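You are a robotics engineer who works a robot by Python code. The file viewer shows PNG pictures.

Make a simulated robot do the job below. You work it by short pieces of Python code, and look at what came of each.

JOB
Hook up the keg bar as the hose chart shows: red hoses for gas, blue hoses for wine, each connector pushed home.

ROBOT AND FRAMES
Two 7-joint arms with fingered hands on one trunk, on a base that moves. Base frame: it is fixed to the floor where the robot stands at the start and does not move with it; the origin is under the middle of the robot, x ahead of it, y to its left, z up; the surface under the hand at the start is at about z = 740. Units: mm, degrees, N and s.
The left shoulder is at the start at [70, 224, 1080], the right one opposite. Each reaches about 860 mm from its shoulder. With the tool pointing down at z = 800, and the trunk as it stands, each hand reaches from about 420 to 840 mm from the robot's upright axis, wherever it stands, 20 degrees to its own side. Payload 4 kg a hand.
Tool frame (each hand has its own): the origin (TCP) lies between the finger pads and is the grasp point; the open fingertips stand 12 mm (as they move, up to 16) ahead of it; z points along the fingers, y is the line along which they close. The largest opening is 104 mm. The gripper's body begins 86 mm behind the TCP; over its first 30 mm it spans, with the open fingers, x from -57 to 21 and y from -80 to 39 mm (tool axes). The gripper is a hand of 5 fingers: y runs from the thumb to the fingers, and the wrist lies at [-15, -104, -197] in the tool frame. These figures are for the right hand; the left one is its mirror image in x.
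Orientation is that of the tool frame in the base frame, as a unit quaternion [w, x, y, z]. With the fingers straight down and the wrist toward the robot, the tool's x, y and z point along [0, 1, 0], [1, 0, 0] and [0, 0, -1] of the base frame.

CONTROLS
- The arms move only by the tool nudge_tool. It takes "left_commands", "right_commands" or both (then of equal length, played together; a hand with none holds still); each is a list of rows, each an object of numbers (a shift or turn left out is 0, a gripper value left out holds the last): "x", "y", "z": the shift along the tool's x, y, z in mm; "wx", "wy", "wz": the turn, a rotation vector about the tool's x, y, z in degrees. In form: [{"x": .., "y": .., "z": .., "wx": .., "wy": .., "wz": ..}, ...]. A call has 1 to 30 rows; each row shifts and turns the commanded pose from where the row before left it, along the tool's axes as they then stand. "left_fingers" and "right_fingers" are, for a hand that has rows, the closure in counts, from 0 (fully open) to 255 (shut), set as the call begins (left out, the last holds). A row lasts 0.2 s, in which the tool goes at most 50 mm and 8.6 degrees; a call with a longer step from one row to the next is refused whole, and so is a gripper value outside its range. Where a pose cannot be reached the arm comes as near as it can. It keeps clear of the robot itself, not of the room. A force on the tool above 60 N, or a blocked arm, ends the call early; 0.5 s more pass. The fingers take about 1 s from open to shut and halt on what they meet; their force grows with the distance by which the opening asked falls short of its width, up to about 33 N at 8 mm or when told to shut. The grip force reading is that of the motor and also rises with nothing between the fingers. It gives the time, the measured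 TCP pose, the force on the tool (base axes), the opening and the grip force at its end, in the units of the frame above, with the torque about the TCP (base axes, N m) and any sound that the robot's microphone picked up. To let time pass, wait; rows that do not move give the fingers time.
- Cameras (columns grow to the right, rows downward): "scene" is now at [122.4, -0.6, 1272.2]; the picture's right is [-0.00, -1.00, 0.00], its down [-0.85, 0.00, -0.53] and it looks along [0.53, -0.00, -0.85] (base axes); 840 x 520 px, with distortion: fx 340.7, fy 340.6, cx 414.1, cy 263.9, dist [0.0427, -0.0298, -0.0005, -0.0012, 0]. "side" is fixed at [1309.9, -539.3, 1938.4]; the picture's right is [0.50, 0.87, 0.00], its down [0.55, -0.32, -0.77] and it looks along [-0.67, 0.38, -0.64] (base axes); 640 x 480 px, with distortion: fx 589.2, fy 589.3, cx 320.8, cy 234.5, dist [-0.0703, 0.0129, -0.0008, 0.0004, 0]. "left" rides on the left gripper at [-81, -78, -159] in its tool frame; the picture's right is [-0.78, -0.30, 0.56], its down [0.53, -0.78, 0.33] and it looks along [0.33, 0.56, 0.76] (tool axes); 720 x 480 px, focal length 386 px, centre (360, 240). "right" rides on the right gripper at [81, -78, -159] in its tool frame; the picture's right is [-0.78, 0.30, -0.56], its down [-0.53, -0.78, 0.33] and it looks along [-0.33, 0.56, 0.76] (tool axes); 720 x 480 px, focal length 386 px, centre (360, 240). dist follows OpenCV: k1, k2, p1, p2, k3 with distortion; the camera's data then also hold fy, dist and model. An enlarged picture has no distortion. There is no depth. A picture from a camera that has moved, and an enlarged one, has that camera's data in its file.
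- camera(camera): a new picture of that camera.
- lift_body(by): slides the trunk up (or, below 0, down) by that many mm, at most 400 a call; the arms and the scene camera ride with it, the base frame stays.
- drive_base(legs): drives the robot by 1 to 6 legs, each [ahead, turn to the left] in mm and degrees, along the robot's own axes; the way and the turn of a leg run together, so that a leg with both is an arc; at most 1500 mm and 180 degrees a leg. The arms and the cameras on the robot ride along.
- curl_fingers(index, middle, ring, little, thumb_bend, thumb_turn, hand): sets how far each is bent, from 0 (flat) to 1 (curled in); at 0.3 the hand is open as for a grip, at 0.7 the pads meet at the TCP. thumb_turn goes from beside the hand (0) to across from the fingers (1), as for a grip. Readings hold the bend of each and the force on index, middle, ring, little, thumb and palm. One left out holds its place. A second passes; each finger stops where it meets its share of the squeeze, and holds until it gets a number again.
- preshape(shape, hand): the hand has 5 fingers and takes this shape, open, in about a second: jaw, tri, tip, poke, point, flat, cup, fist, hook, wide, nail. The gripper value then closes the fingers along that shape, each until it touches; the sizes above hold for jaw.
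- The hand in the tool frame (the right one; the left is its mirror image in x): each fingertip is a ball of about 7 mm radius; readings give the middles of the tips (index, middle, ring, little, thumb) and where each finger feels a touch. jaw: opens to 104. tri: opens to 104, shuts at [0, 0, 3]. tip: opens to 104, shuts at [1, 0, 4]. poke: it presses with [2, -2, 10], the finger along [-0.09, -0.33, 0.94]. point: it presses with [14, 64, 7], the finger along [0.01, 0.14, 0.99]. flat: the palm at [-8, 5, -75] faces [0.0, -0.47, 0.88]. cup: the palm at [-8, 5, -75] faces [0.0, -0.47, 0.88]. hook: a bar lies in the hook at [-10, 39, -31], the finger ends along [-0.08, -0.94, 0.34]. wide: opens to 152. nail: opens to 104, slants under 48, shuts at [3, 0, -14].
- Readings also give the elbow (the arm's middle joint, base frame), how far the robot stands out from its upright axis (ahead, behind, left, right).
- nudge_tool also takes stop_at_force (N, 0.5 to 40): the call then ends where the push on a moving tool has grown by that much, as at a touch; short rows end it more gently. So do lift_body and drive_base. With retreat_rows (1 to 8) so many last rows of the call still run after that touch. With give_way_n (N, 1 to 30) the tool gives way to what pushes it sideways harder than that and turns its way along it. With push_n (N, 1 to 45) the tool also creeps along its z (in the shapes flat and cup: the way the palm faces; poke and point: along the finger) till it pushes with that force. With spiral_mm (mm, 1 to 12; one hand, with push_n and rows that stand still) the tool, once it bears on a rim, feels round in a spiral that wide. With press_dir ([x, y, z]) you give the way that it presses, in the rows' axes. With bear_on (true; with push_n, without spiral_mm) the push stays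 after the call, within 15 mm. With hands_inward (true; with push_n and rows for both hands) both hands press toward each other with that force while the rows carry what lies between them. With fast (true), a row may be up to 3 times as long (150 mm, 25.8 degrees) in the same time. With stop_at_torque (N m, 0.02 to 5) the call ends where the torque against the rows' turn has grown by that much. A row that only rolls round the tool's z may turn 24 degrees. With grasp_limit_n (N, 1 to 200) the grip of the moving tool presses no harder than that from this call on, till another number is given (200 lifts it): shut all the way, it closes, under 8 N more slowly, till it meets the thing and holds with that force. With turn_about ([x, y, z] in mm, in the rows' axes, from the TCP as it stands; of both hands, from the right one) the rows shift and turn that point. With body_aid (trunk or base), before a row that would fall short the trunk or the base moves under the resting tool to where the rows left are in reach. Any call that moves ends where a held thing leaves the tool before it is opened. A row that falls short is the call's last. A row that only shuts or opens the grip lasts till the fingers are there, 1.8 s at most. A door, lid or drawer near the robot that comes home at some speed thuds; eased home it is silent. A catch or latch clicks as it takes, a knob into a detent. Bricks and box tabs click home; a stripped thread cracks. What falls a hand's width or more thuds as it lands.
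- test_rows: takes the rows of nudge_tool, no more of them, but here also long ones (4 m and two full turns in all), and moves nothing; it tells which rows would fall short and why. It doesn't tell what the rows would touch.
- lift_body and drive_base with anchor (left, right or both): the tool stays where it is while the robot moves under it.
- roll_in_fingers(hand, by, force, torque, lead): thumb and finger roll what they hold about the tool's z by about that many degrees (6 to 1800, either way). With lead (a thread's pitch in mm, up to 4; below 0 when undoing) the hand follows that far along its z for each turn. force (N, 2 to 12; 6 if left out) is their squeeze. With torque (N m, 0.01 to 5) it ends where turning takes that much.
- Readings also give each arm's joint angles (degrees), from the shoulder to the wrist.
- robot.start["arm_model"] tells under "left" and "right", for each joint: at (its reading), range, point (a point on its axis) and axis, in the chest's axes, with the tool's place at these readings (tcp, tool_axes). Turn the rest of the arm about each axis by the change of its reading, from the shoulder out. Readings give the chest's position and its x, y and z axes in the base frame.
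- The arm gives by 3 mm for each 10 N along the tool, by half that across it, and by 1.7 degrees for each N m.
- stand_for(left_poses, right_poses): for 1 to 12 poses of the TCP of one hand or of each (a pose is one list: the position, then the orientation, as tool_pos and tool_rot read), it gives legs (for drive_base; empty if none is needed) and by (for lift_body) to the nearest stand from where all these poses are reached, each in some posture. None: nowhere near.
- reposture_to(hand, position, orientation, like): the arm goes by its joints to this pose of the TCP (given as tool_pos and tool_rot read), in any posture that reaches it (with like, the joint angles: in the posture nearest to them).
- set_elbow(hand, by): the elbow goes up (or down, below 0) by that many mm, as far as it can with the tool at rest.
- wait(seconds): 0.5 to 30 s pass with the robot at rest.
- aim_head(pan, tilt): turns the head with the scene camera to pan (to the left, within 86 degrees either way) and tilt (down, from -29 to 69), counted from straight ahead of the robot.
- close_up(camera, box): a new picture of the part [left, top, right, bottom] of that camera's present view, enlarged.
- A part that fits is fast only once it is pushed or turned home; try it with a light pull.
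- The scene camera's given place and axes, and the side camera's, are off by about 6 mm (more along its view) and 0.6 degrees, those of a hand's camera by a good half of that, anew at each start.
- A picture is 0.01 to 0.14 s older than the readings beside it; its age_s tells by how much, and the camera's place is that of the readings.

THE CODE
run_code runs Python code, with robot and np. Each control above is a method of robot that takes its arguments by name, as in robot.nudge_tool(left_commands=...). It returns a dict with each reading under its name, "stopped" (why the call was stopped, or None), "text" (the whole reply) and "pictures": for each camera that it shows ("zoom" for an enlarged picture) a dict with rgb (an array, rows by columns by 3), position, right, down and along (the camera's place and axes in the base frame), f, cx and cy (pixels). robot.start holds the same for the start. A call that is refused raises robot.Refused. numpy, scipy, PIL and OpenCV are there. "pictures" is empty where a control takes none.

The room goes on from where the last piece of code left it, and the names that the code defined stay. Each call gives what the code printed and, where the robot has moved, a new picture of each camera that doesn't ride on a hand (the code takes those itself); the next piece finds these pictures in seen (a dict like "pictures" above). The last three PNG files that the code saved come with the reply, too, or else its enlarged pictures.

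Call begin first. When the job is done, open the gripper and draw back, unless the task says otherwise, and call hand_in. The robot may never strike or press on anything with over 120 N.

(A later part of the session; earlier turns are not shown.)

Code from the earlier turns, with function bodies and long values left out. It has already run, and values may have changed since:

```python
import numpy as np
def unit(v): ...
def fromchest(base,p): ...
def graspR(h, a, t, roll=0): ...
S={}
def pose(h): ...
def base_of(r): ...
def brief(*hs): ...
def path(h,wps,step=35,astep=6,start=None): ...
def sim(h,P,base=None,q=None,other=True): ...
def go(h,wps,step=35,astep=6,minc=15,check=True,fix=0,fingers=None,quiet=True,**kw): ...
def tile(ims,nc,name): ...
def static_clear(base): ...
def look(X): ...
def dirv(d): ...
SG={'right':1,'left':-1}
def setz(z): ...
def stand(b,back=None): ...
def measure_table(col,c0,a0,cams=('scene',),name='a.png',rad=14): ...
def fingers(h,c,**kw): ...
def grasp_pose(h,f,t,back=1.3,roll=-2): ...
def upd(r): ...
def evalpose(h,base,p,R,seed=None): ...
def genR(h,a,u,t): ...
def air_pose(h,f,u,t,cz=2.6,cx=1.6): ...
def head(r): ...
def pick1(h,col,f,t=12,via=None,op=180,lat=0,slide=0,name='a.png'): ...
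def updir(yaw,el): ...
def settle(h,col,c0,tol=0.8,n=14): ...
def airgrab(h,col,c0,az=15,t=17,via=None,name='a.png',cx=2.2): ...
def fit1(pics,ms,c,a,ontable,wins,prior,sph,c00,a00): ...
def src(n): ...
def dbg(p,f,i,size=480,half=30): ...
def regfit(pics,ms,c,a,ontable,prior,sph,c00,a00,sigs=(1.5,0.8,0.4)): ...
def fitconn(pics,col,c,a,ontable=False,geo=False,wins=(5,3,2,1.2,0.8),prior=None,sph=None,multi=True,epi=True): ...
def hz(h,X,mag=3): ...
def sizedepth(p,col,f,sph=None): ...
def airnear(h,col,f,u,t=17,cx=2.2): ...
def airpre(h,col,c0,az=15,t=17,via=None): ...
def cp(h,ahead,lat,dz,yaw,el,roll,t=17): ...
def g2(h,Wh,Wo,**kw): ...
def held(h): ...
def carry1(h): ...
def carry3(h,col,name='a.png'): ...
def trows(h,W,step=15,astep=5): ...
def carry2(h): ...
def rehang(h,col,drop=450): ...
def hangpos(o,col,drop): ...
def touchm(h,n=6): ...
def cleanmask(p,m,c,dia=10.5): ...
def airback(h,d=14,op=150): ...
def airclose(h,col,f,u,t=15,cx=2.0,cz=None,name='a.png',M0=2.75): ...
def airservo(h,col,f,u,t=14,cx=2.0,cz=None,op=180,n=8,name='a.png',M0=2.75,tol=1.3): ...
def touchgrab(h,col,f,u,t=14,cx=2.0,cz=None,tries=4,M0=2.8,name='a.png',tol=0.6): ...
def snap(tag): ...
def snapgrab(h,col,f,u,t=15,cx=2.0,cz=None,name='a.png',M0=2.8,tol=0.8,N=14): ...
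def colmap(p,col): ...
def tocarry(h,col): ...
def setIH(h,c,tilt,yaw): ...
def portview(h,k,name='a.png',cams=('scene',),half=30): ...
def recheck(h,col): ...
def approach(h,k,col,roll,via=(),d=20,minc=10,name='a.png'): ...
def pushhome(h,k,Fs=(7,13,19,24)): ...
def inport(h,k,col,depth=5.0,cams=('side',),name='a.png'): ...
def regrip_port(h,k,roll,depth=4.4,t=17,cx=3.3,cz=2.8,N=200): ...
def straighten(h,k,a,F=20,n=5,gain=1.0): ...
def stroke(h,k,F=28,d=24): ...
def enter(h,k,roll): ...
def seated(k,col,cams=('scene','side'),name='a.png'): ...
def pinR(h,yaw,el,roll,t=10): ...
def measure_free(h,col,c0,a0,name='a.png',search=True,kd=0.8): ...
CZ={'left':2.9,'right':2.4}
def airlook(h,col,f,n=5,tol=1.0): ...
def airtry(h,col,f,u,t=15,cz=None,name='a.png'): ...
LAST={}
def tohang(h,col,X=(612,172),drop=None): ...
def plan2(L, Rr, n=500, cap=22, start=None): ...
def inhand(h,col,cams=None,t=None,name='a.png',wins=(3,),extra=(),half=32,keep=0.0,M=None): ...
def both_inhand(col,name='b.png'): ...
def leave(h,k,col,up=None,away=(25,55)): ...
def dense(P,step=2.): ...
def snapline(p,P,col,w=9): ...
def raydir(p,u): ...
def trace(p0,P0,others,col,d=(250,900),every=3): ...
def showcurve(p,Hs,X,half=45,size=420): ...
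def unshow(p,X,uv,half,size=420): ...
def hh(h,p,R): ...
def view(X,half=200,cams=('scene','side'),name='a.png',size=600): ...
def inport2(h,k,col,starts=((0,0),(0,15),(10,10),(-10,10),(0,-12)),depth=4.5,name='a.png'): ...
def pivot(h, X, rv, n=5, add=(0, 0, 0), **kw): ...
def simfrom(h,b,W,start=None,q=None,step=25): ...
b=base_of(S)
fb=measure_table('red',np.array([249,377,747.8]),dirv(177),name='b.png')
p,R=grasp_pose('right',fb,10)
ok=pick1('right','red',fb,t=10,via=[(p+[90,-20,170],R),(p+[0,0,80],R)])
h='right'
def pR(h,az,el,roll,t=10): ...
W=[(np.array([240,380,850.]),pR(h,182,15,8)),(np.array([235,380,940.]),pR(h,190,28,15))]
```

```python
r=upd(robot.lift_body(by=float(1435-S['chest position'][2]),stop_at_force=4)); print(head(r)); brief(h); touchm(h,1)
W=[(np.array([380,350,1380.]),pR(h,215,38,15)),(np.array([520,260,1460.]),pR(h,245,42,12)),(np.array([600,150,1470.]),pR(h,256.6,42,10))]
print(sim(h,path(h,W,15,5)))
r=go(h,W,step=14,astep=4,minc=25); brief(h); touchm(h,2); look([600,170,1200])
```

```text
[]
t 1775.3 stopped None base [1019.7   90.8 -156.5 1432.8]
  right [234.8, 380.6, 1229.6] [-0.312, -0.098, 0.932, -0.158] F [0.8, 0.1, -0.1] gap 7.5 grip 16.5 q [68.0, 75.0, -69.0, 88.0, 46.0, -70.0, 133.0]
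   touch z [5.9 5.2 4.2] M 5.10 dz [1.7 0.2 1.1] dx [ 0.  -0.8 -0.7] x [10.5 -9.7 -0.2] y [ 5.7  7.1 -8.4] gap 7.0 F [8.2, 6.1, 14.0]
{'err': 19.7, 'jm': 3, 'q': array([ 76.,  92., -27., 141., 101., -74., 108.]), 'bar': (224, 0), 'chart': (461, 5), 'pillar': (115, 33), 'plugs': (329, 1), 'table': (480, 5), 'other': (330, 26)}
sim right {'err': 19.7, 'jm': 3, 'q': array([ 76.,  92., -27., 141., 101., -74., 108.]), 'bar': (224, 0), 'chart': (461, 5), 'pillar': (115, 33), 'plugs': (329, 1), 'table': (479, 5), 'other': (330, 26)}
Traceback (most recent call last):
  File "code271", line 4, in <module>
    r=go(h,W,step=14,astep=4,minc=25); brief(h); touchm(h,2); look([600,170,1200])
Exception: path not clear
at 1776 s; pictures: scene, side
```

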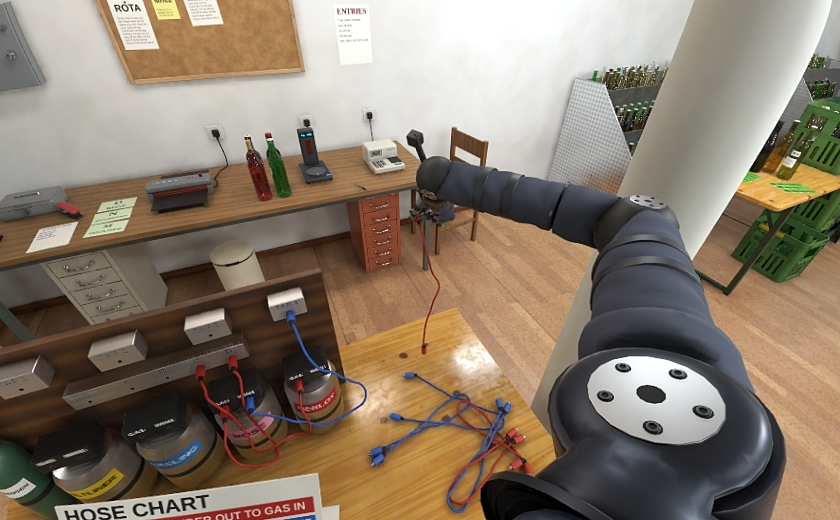

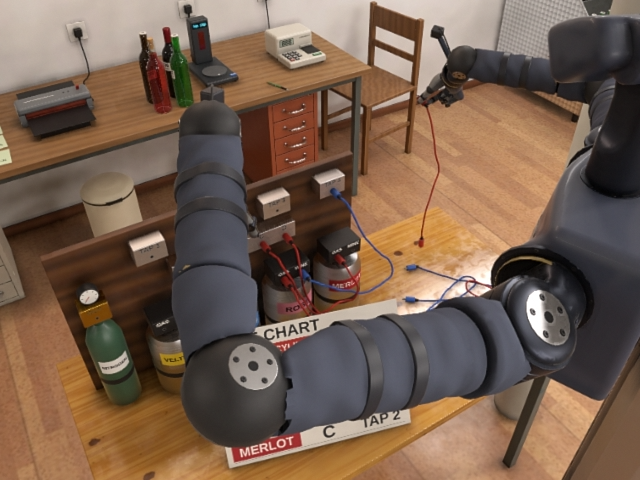

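```python
W=[(np.array([380,340,1380.]),pR(h,220,38,15)),(np.array([480,240,1460.]),pR(h,250,42,12))]
print(sim(h,path(h,W,15,5)))
r=go(h,W,step=14,astep=4,minc=25); brief(h); touchm(h,2)
print(S['robot x, y, heading'])
def anchor_check(h,bs):
    p,R=pose(h); q=np.array(S[h+'_joint angles'])
    for b in bs:
        s=sim(h,[(p,R)]*3,base=b,q=q,other=False); q=s['q']; print(np.round(b),s)
anchor_check(h,[(1019,91,203,1435),(1019,91,190,1435),(1019,91,175,1435),(1019,91,160,1435),(1075,65,158,1435),(1126,40,158,1435),(1126,40,166.6,1435)])
```

```text
{'err': 0.0, 'jm': 18, 'q': array([ 73., 106., -45., 126., 101., -56.,  85.]), 'bar': (223, 0), 'chart': (487, 27), 'pillar': (115, 33), 'plugs': (328, 1), 'table': (480, 5), 'other': (330, 26)}
t 1784.4 stopped None base [1018.    91.2 -156.5 1435.5]
  right [482.5, 238.6, 1458.5] [-0.299, -0.537, 0.716, -0.331] F [-0.9, 0.6, -0.2] gap 7.8 grip 16.0 q [84.0, 104.0, -54.0, 127.0, 99.0, -59.0, 86.0]
   touch z [5.4 5.1 4.9] M 5.15 dz [1.5 0.1 1.8] dx [ 0.1 -0.2 -0.6] x [ 8.4 -9.1 -0.1] y [ 5.9  7.1 -8. ] gap 7.8 F [7.9, 6.2, 13.8]
[1022.0, 92.2, -156.6]
[1019   91  203 1435] {'err': 0.0, 'jm': 17, 'q': array([ 80., 104., -50., 127.,  99., -58.,  86.]), 'bar': (342, 5), 'chart': (490, 26), 'pillar': (169, 36), 'plugs': (386, 5), 'table': (640, 26)}
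[1019   91  190 1435] {'err': 0.0, 'jm': 23, 'q': array([ 76.,  77., -45., 121.,  89., -66.,  90.]), 'bar': (342, 5), 'chart': (499, 0), 'pillar': (145, 33), 'plugs': (386, 5), 'table': (627, 33)}
[1019   91  175 1435] {'err': 0.0, 'jm': 34, 'q': array([ 82.,  51., -52., 110.,  83., -68.,  87.]), 'bar': (342, 5), 'chart': (499, 0), 'pillar': (154, 33), 'plugs': (386, 5), 'table': (612, 33)}
[1019   91  160 1435] {'err': 0.0, 'jm': 48, 'q': array([ 86.,  29., -58.,  96.,  83., -66.,  80.]), 'bar': (342, 5), 'chart': (499, 0), 'pillar': (187, 36), 'plugs': (386, 5), 'table': (623, 33)}
[1075   65  158 1435] {'err': 0.0, 'jm': 43, 'q': array([ 86.,  20., -57.,  78.,  85., -66.,  67.]), 'bar': (342, 5), 'chart': (499, 0), 'pillar': (222, 38), 'plugs': (386, 5), 'table': (629, 33)}
[1126   40  158 1435] {'err': 0.0, 'jm': 36, 'q': array([ 88.,  13., -53.,  60.,  86., -67.,  54.]), 'bar': (342, 5), 'chart': (499, 0), 'pillar': (235, 23), 'plugs': (386, 5), 'table': (640, 33)}
[1126.   40.  167. 1435.] {'err': 0.0, 'jm': 46, 'q': array([ 85.,  27., -51.,  72.,  84., -69.,  60.]), 'bar': (342, 5), 'chart': (499, 0), 'pillar': (231, 40), 'plugs': (386, 5), 'table': (623, 33)}
at 1785 s; pictures: scene, side
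```

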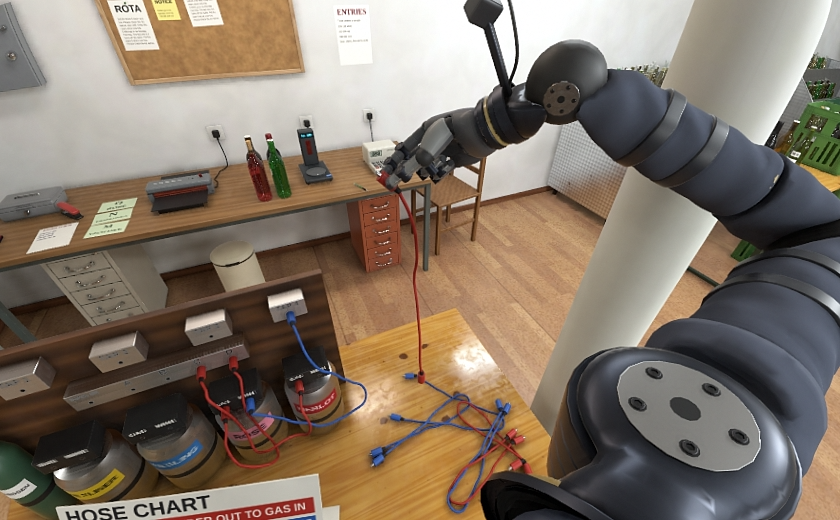

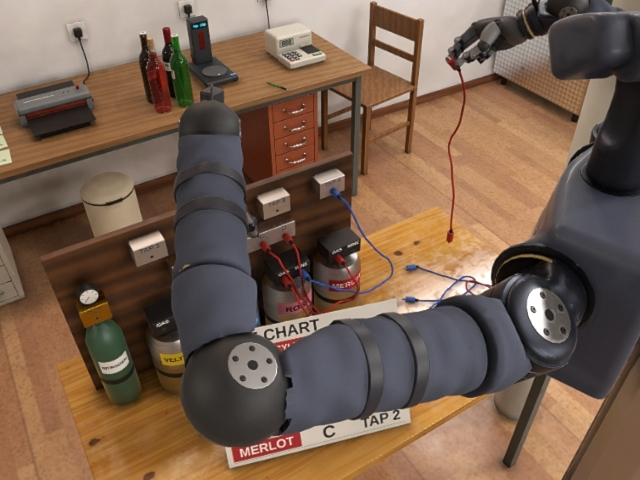

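```python
r=upd(robot.drive_base(legs=[[0,-47],[-118,0],[0,10]],anchor='right')); print(head(r),r['stopped'],S['robot x, y, heading']); brief('right'); brief('left'); touchm('right',2)
hd=base_of(S)[2]%360
r=go('right',[(np.array([600,150,1470.]),graspR('right',updir(hd+90,42),10,SG['right']*10))],step=14,astep=4,minc=25)
c0=hangpos('right','red',455); print(c0)
```

```text
[] None [1124.0, 46.6, 165.9]
t 1797.2 stopped None base [1124.1   44.3  166.  1443.1]
  right [481.1, 241.0, 1458.9] [-0.298, -0.537, 0.716, -0.332] F [0.2, -0.1, 0.6] gap 7.9 grip 15.6 q [87.0, 28.0, -57.0, 72.0, 88.0, -65.0, 61.0]
t 1797.2 stopped None base [1124.1   44.3  166.  1443.1]
  left [606.1, -80.1, 1385.9] [-0.285, 0.808, -0.515, 0.042] F [0.2, 0.4, -0.2] gap 32.5 grip 0.0 q [122.0, 62.0, -101.0, 108.0, 104.0, -89.0, 89.0]
   touch z [5.5 5.2 4.9] M 5.18 dz [0.9 2.4 2.4] dx [-1.1 -1.   0. ] x [  7.9 -10.1  -1.1] y [ 5.2  7.4 -8. ] gap 7.9 F [7.6, 5.7, 13.2]
guess [ 606.3   178.11 1015.7 ] blobs [array([ 623.,  187., 1016.]), array([ 513.,   64., 1016.]), array([ 506.,   30., 1016.]), array([ 663.,    8., 1016.])]
[ 623.22  186.86 1015.7 ]
at 1803 s; pictures: scene, side, 2671_zoom.png
```

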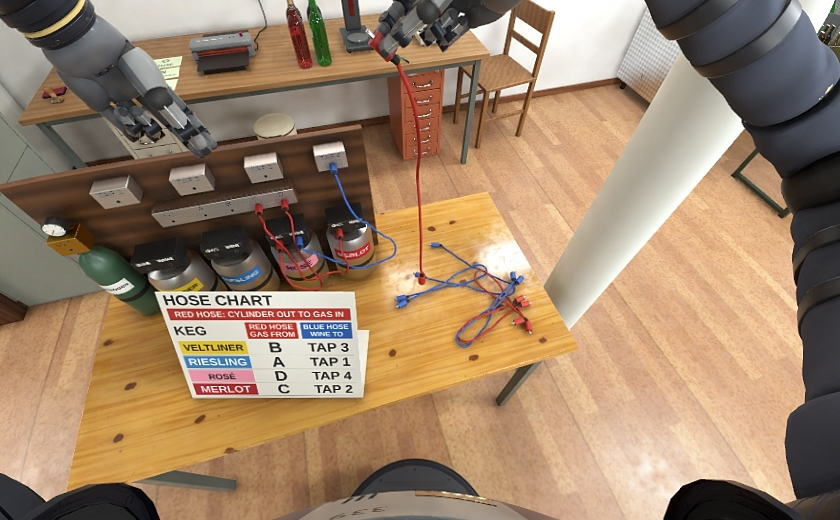

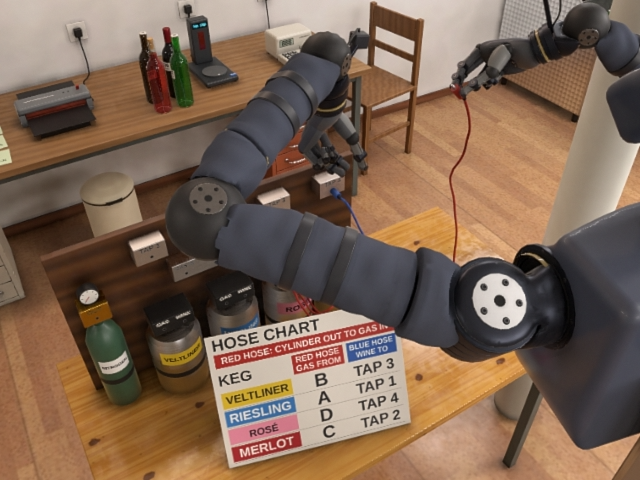

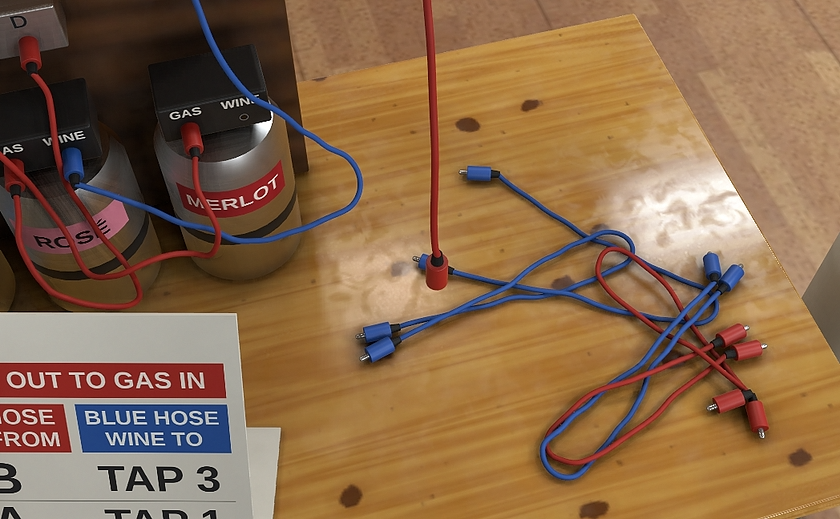

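```python
u,f=airpre('left','red',c0); brief('left'); tile(f['ims'],2,'a.png'); print(CZ)
```

```text
settled after 2
free [ 624.98  186.92 1020.43] [-0.01  0.01 -1.  ] [76, 77] (0.27, 0.105, 0.33, [0.4]) dz 4.3
t 1813.4 stopped None base [1124.4   45.4  166.  1434.7]
  left [697.9255328026125, 163.9151201503327, 1020.7397126986156] [-0.5949994262899002, -0.005322449967876673, 0.8036948668747004, -0.004681367352259739] F [-0.2, -0.1, 0.8] gap 41.3 grip 0.1 q [58.0, 14.0, -127.0, 105.0, -36.0, -85.0, 38.0]
{'left': 2.9, 'right': 2.4}
at 1813 s; pictures: scene, side, a.png
```

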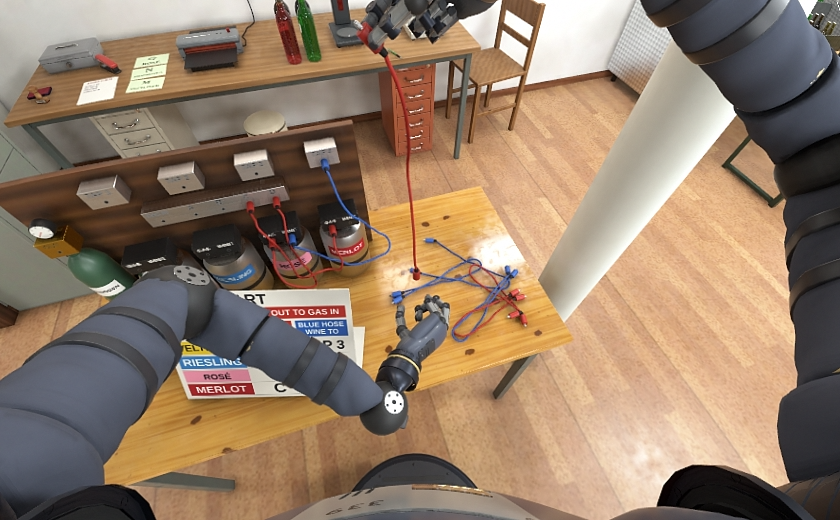

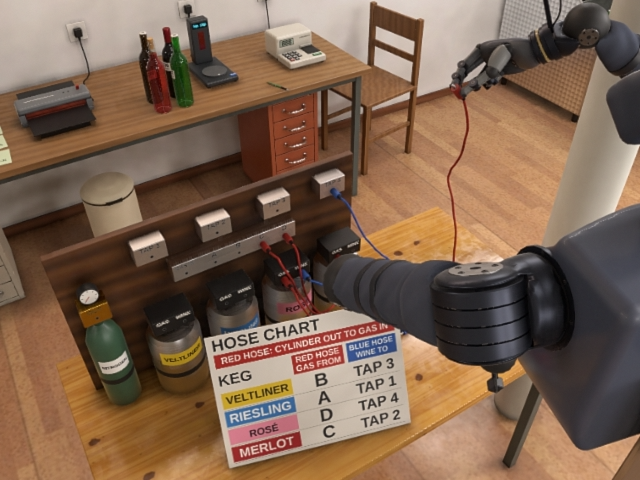

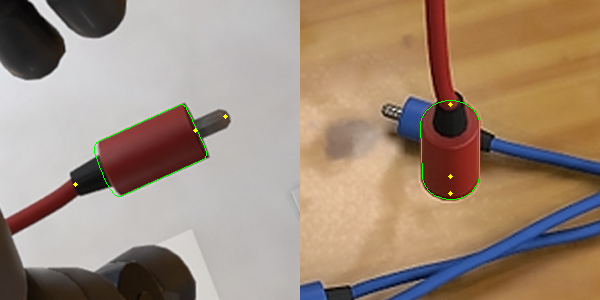

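```python
ok=airtry('left','red',f,u,t=14,cz=3.1); print(ok, LAST['g']['ok'])
```

```text
free [ 624.15  186.52 1019.63] [-0.01  0.   -1.  ] [70, 73] (0.23, 0.097, 0.22, [1.0]) dz 0.8
free [ 624.22  186.48 1019.58] [-0.01  0.   -1.  ] [72, 77] (0.27, 0.099, 0.21, [1.0]) dz 1.1
   touch z [3.9 1.3 2. ] M 2.41 dz [-0.5 -1.2 -0.9] dx [ 0.2 -0.8  0.8] x [-8.2  7.1  0.4] y [  4.8   5.3 -10.3] gap 10.0 F [6.8, 6.1, 13.2]
True True
at 1828 s; pictures: scene, side, b.png, a.png
```

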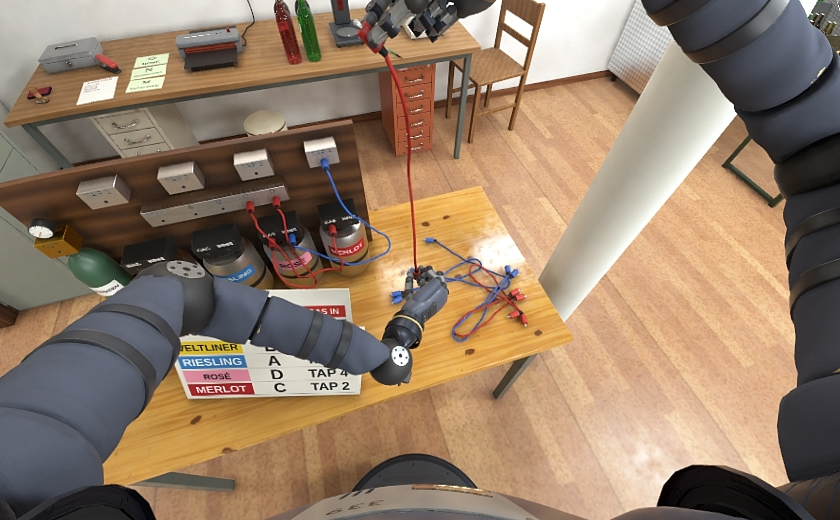

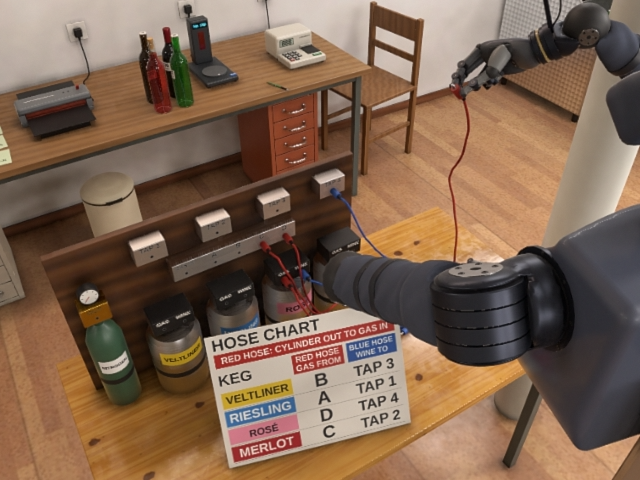

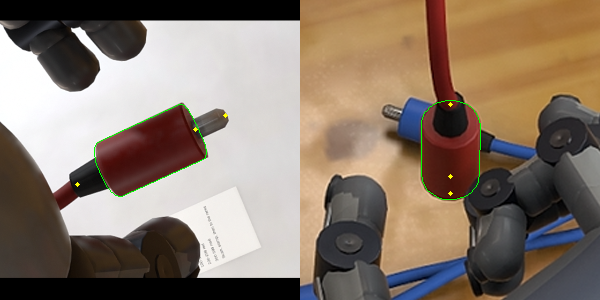

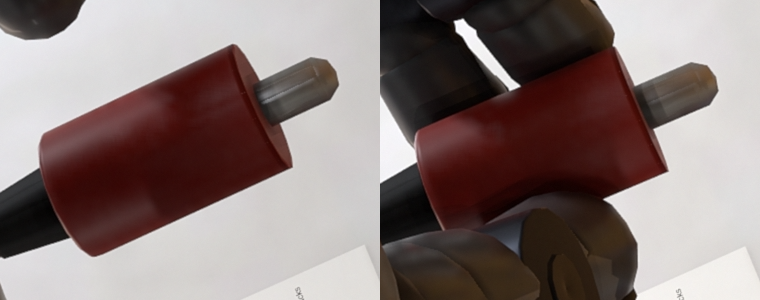

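```python
airback('left',14); upd(robot.wait(seconds=2))
f=LAST['g']; ok=airtry('left','red',f,u,t=14,cz=4.2); print(ok, LAST['g']['ok'])
```

```text
free [ 624.27  185.13 1018.28] [ 0.02 -0.01 -1.  ] [66, 71] (0.23, 0.1, 0.15, [0.6]) dz -1.5
free [ 624.28  185.   1018.19] [ 0.02 -0.01 -1.  ] [67, 71] (0.24, 0.1, 0.17, [0.7]) dz -1.4
   touch z [4.3 3.1 3.2] M 3.54 dz [-0.1 -0.8  1.1] dx [ 0.7 -0.8  0.4] x [-7.9  8.9  0.1] y [ 8.   9.1 -6.9] gap 11.8 F [6.4, 6.0, 12.4]
True True
at 1847 s; pictures: scene, side, b.png, a.png
```

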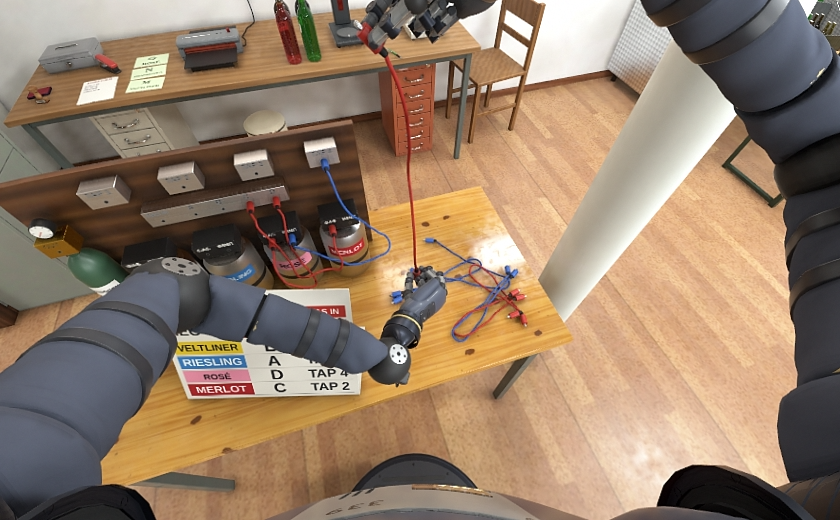

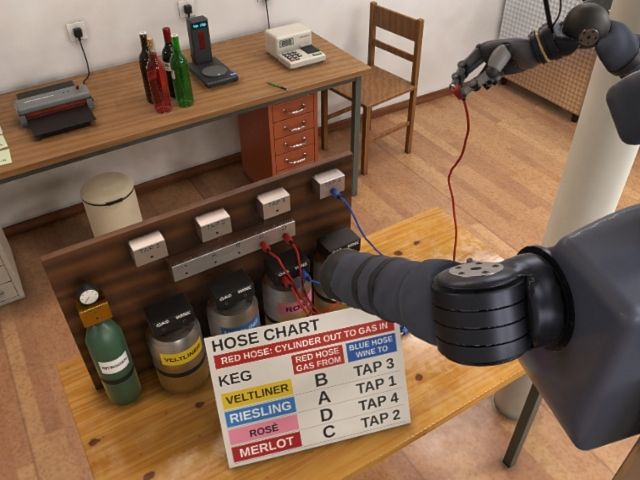

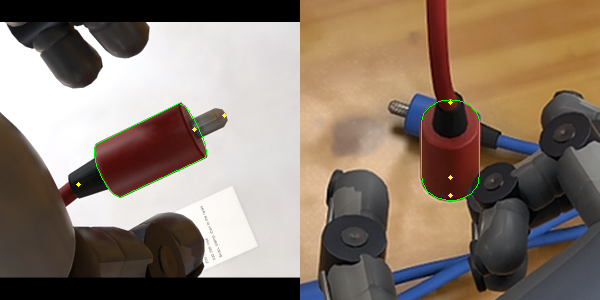

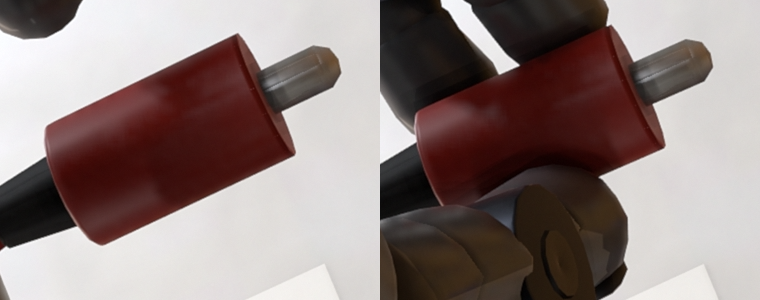

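```python
ok=tocarry('left','red'); print(ok)
```

```text
touch z [4.2 2.8 2.4] M 3.15 dz [ 0.2 -1.  -0.3] dx [ 0.8 -1.8 -1. ] x [-8.4  7.9 -0.4] y [ 7.6  9.3 -7.2] gap 10.5 F [6.9, 5.9, 13.0]
   touch z [5.1 4.8 5.2] M 5.05 dz [1.7 1.8 1.8] dx [-0.4 -0.2  0.2] x [  9.2 -10.1  -0. ] y [ 5.1  6.8 -7.7] gap 7.7 F [8.3, 5.8, 13.6]
   touch z [4.4 1.3 3.8] M 3.15 dz [ 0.5 -2.6  0.8] dx [ 1.2 -1.4 -0.8] x [-8.   8.3  0. ] y [ 8.8  8.8 -6.6] gap 10.4 F [7.1, 5.4, 12.7]
   touch z [5.2 3.8 5.4] M 4.78 dz [0.8 0.8 2.9] dx [-0.2  0.4  0.6] x [ 6.8 -9.5 -0.2] y [ 4.7  6.  -7.7] gap 8.0 F [8.9, 5.3, 13.8]
   gap 10.4 F [7.0, 5.3, 0.0, 0.0, 12.8, 0.0] d [[0.9, -3.9, -0.1], [-1.4, -4.9, -3.3], [-1.2, 4.2, 0.0]] touch [[-8.3, 9.3, 3.8], [8.3, 8.0, 0.6], [-0.3, -6.2, 2.9]]
   gap 7.7 F [8.2, 5.5, 0.0, 0.1, 13.0, 0.0] d [[-1.7, -4.2, 1.0], [-0.9, -4.2, 2.3], [-0.1, 5.4, 1.8]] touch [[7.5, 4.6, 5.0], [-8.8, 6.8, 5.3], [-0.5, -8.2, 4.1]]
left c [-1.84  1.61  2.73] tilt 24.3 yaw -2.2 tip [-21.83   0.77  11.76] [53, 16] (0.19, 0.056, 0.11, [-1.0])
right c [-0.07 -0.41  9.33] tilt 3.8 yaw -5.2 tip [21.74 -2.41 10.77] [39, 19] (0.27, 0.16, 0.07, [-1.8])
True
at 1867 s; pictures: scene, side, a.png
```

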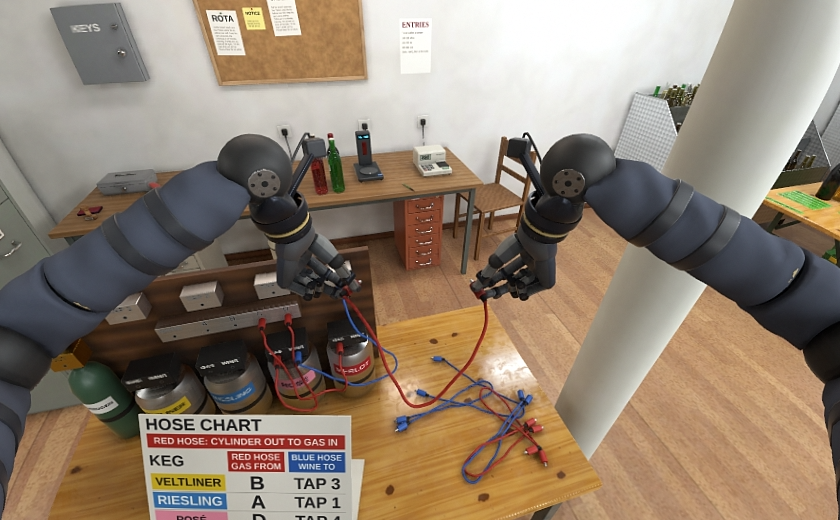

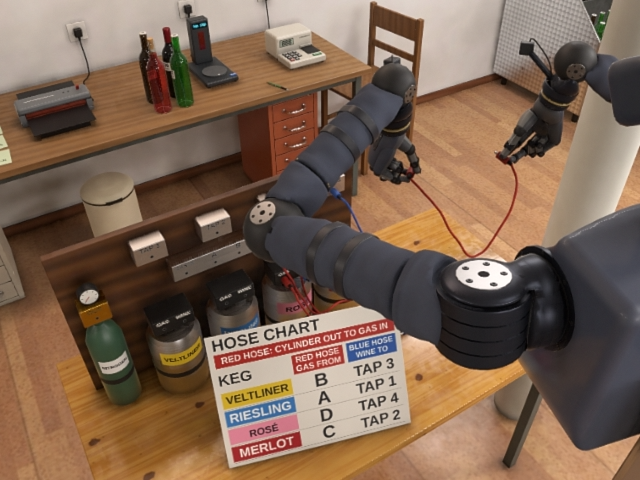

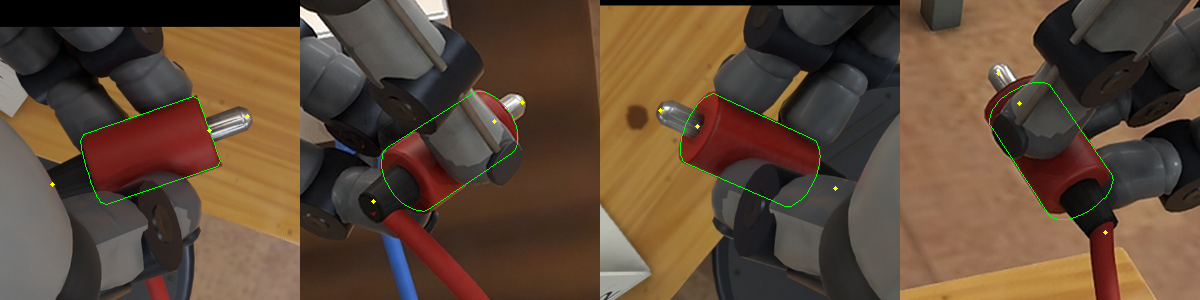

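```python
u=tohang('right','red'); print(u); touchm('left',3)
c0=pose('right')[0].copy(); print(c0)
```

```text
touch z [5.  4.9 3.9] M 4.60 dz [1.  1.9 0.7] dx [-1.2 -1.4 -0.3] x [ 8.  -9.3 -0.3] y [ 4.5  7.3 -6.3] gap 7.9 F [8.8, 5.7, 13.7]
   touch z [3.5 1.  3.3] M 2.60 dz [-0.4 -2.9  0.4] dx [ 1.3 -0.9 -0.5] x [-7.9  8.8  0.4] y [ 9.9  8.5 -5.7] gap 10.6 F [7.0, 5.3, 12.7]
[1.2, -0.9, 0.7] [-0.6, -0.5, -0.8]
   touch z [4.9 4.5 3.9] M 4.43 dz [0.9 1.5 0.7] dx [-1.3 -1.2  0.1] x [ 7.9 -9.1  0.1] y [ 5.   7.  -6.8] gap 8.1 F [8.4, 5.9, 13.9]
   touch z [4.4 0.6 2.7] M 2.57 dz [ 0.5 -3.3 -0.2] dx [ 2.2 -1.8 -0.9] x [-7.   7.9  0. ] y [ 8.8  9.3 -5.7] gap 10.6 F [7.1, 5.4, 12.6]
[0.3, -0.9, -0.4] [0.6, 0.5, -0.7]
[-0.87  0.48  0.  ]
   touch z [4.1 0.5 2.5] M 2.33 dz [ 0.2 -3.4 -0.4] dx [ 0.9 -1.9 -0.3] x [-8.3  7.8  0.6] y [ 9.3  8.7 -6. ] gap 10.6 F [7.0, 5.3, 12.6]
[ 613.1  170.1 1031.8]
at 1884 s; pictures: scene, side
```

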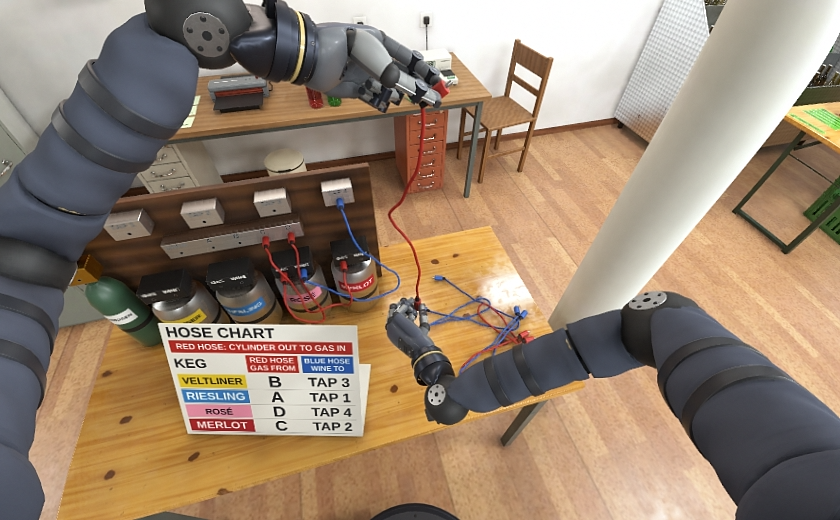

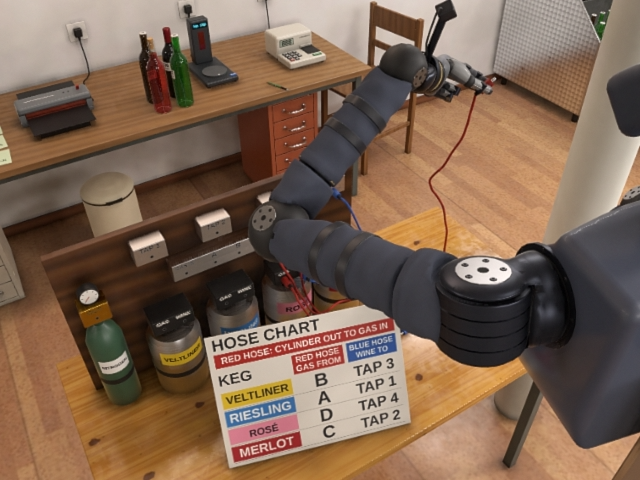

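```python
airback('right',45); upd(robot.wait(seconds=1.5)); touchm('left',2)
look(c0); settle('right','red',c0,n=6)
f=measure_free('right','red',c0-[0,0,10],[0,0,-1],name='a.png'); touchm('left',2)
```

```text
touch z [4.2 0.8 3.2] M 2.72 dz [ 0.3 -1.6  0.4] dx [ 0.1 -0.2 -1. ] x [-9.1  9.  -0. ] y [ 7.6  8.8 -6.5] gap 10.5 F [7.7, 5.3, 13.5]
settled after 2
free [ 608.27  163.78 1028.89] [ 0.29 -0.38 -0.88] [82, 77] (0.17, 0.101, 0.12, [0.1]) dz 3.1
   touch z [3.8 1.5 2.5] M 2.62 dz [-0.  -2.8  0.1] dx [ 1.4 -1.2 -0.4] x [-7.8  7.8  0.5] y [ 8.3  8.6 -6.7] gap 10.2 F [7.2, 5.7, 13.3]
at 1894 s; pictures: scene, side, a.png
```

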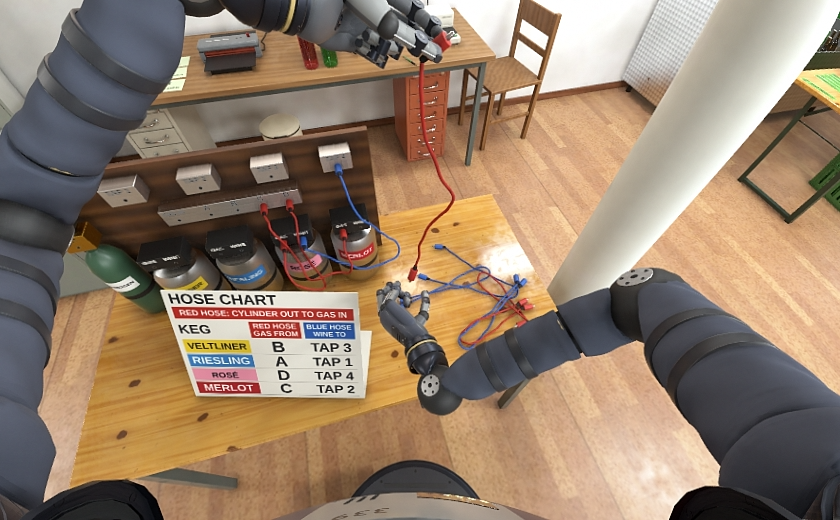

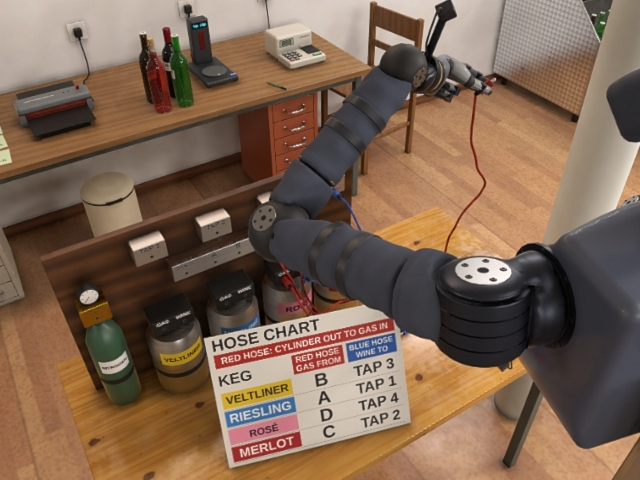

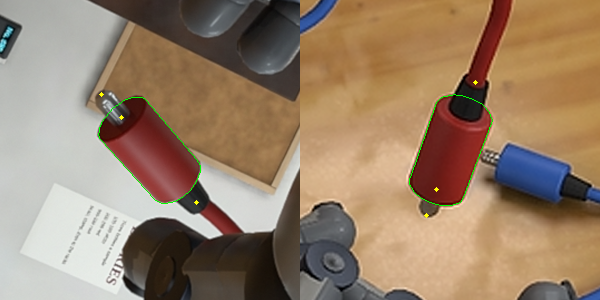

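```python
ok=airtry('right','red',f,u,t=12,cz=3.3); print(ok, LAST['g']['ok']); touchm('left',2); brief('right')
```

```text
free [ 610.28  163.71 1029.86] [ 0.14 -0.36 -0.92] [73, 0] (0.16, 0.277, 1.04, [-0.2]) dz -0.0
free [ 610.65  163.66 1029.91] [ 0.14 -0.36 -0.92] [73, 0] (0.15, 0.277, 0.89, [-0.2]) dz -0.0
free [ 610.26  163.71 1029.85] [ 0.14 -0.36 -0.92] [73, 0] (0.17, 0.277, 1.27, [-0.2]) dz -0.2
free [ 610.66  163.64 1029.91] [ 0.14 -0.36 -0.92] [71, 0] (0.15, 0.277, 1.58, [-0.2]) dz -0.0
free [ 610.56  163.65 1029.89] [ 0.14 -0.36 -0.92] [72, 0] (0.15, 0.277, 1.56, [-0.2]) dz -0.0
False False
   touch z [3.7 1.  2.8] M 2.50 dz [-0.7 -3.7  0.6] dx [-1.2 -1.2 -0.2] x [-8.2  6.4  0.1] y [ 8.4  9.4 -7. ] gap 9.6 F [7.0, 6.3, 13.4]
t 1916.0 stopped None base [1124.4   44.4  166.  1437.6]
  right [619.4, 158.5, 1037.6] [-0.018, 0.853, -0.271, -0.445] F [-0.2, 0.2, -0.9] gap 41.7 grip 0.1 q [64.0, 25.0, -116.0, 104.0, -28.0, -56.0, 54.0]
at 1916 s; pictures: scene, side, b.png
```

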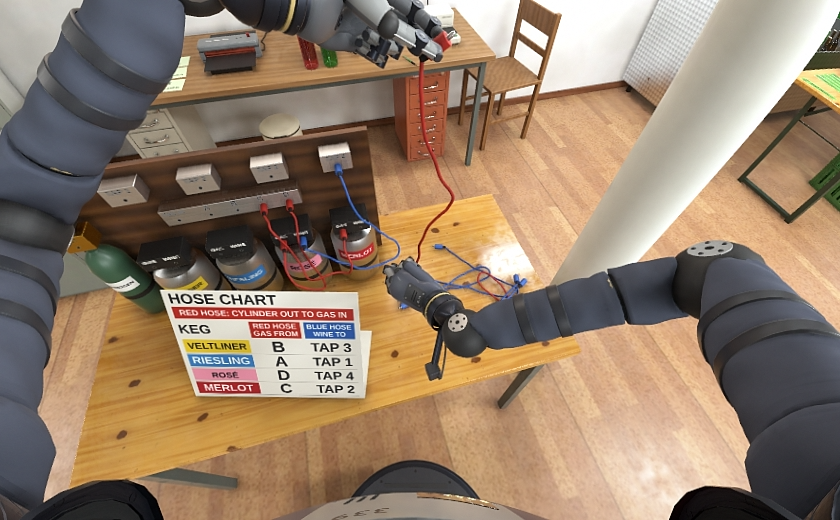

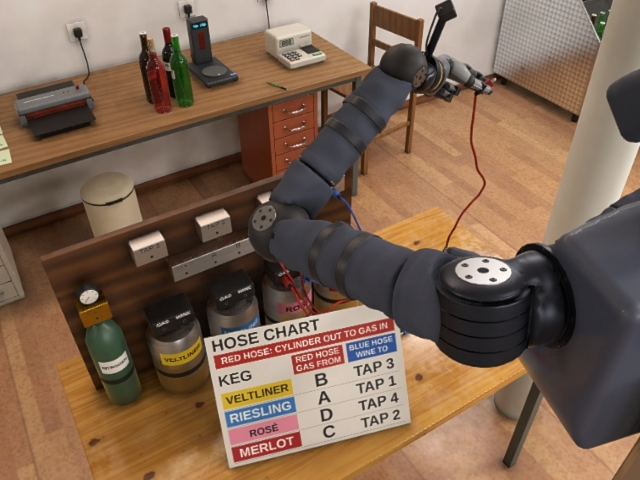

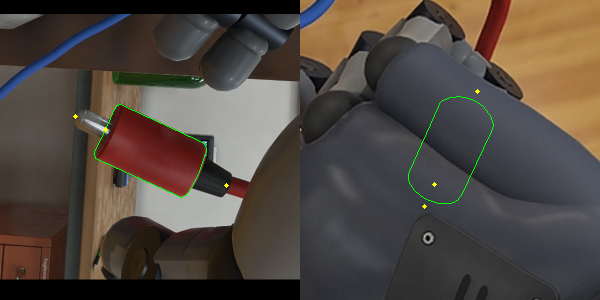

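```python
g=LAST['g']; g2_=dict(g,c=g['c']*0.7+f['c']*0.3,a=unit(g['a']*0.75+f['a']*0.25))
ok=snapgrab('right','red',g2_,u,t=12,cz=3.3); print(ok); touchm('left',2)
```

```text
no touch
False
   touch z [4.2 1.4 2.5] M 2.72 dz [ 0.5 -1.9 -0.7] dx [ 0.5 -0.7  0.4] x [-8.3  8.2 -0. ] y [ 8.4  8.7 -7. ] gap 10.4 F [7.4, 6.1, 13.8]
at 1923 s; pictures: scene, side, a.png
```

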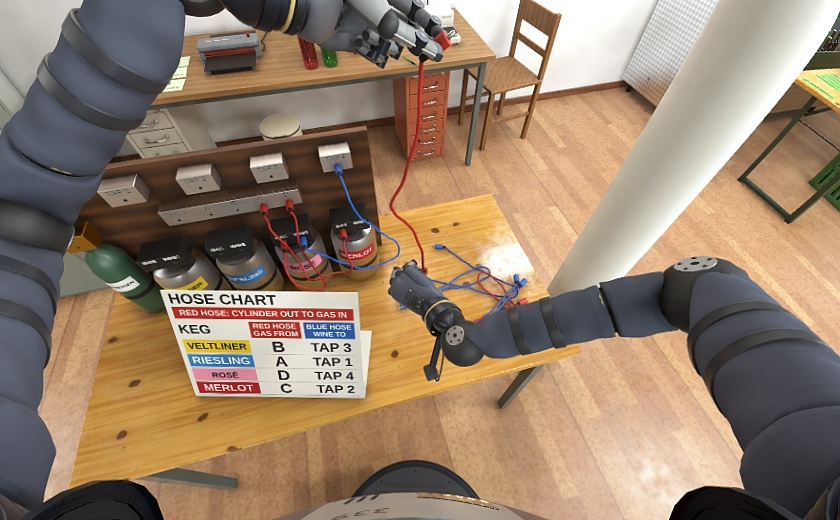

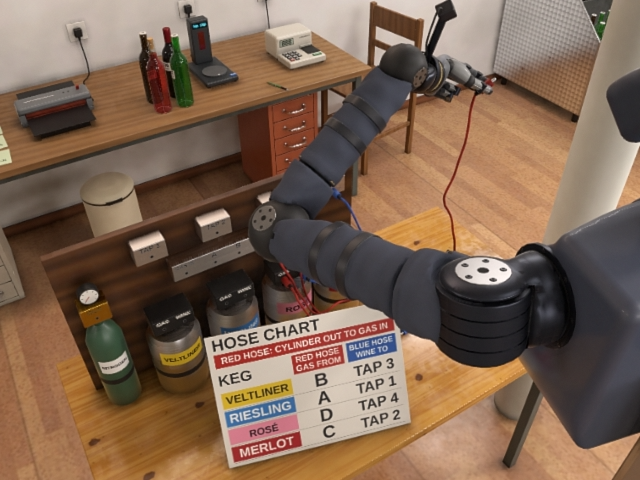

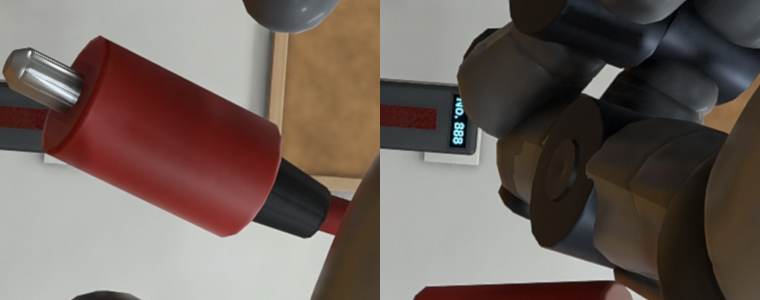

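```python
p,R=pose('right'); R0=genR('right',[0,0,-1],u,14)
go('right',[(p-u*35-R[:,1]*-8,R),(c0-u*70+[0,0,0],R0)],step=8,check=False); fingers('right',150); upd(robot.wait(seconds=2)); touchm('left',2)
settle('right','red',c0,n=6)
f=measure_free('right','red',c0,[0,0,-1],name='a.png')
```

```text
touch z [4.2 1.  3. ] M 2.70 dz [ 0.4 -2.8  0. ] dx [ 1.  -1.3 -1. ] x [-7.8  7.6  0.1] y [ 8.2  8.9 -7.4] gap 10.1 F [7.4, 6.5, 13.9]
settled after 2
free [ 606.94  190.01 1028.84] [-0.42  0.17 -0.89] [70, 90] (0.29, 0.092, 0.04, [0.2]) dz 4.3
at 1932 s; pictures: scene, side, a.png
```

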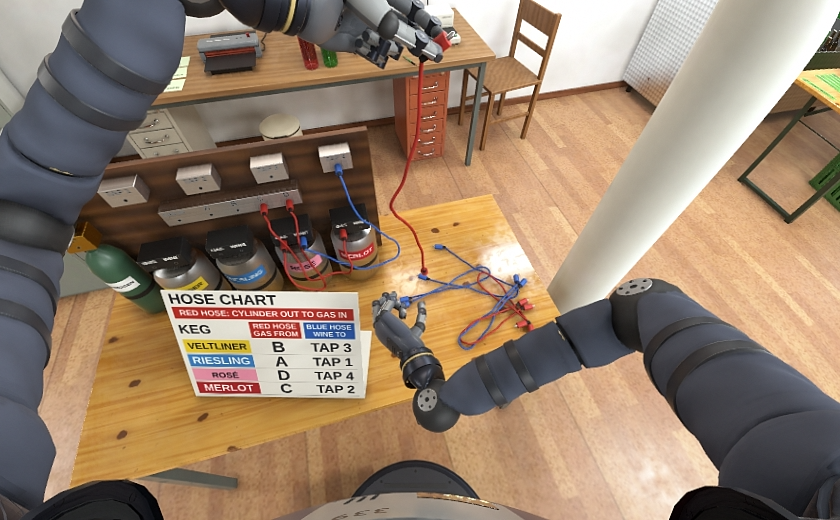

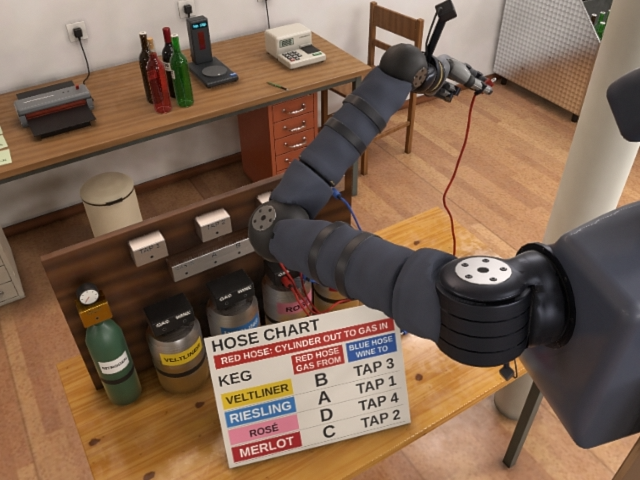

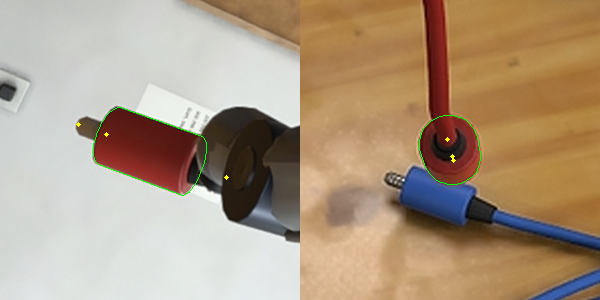

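```python
p,R=air_pose('right',f,u,12,cx=2,cz=2.5); print(evalpose('right',base_of(S),p,R), sim('right',path('right',[(p-R[:,2]*30,R),(p,R)],10,5)))
ok=airtry('right','red',f,u,t=12,cz=3.0); print(ok, LAST['g']['ok']); touchm('left',2); brief('right')
```

```text
(28.419410453683057, array([ 29.58,  17.42, -90.9 ,  72.26, -91.16, -65.18,  37.92])) {'err': 0.0, 'jm': 40, 'q': array([  23.,   17.,  -79.,   72., -101.,  -58.,   39.]), 'bar': (218, 4), 'chart': (71, 8), 'pillar': (385, 33), 'plugs': (219, 8), 'table': (123, 24), 'other': (330, 26)}
free [ 607.17  189.9  1028.87] [-0.43  0.17 -0.89] [58, 83] (0.24, 0.132, 0.1, [0.4]) dz 9.8
free [ 607.16  189.9  1028.9 ] [-0.43  0.17 -0.89] [58, 83] (0.24, 0.133, 0.09, [0.4]) dz 9.7
   touch z [4.8 3.8 4.2] M 4.29 dz [ 1.3 -0.1  1.3] dx [-0.8 -0.7 -1.3] x [ 8.8 -9.1 -1.2] y [  2.8   4.8 -11. ] gap 8.9 F [6.5, 6.5, 12.8]
False True
   touch z [3.5 1.  1.8] M 2.08 dz [-0.2 -1.8 -1.5] dx [ 1.3 -0.6 -0.4] x [-7.6  6.6 -0.2] y [ 8.4  9.1 -5.3] gap 10.6 F [8.2, 6.0, 14.1]
t 1948.1 stopped None base [1124.4   44.3  166.  1438.4]
  right [609.3, 185.7, 1029.2] [0.179, -0.583, 0.179, 0.772] F [0.4, 0.1, -0.1] gap 8.9 grip 13.3 q [45.0, 13.0, -118.0, 72.0, -70.0, -82.0, 41.0]
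at 1948 s; pictures: scene, side, b.png, a.png
```

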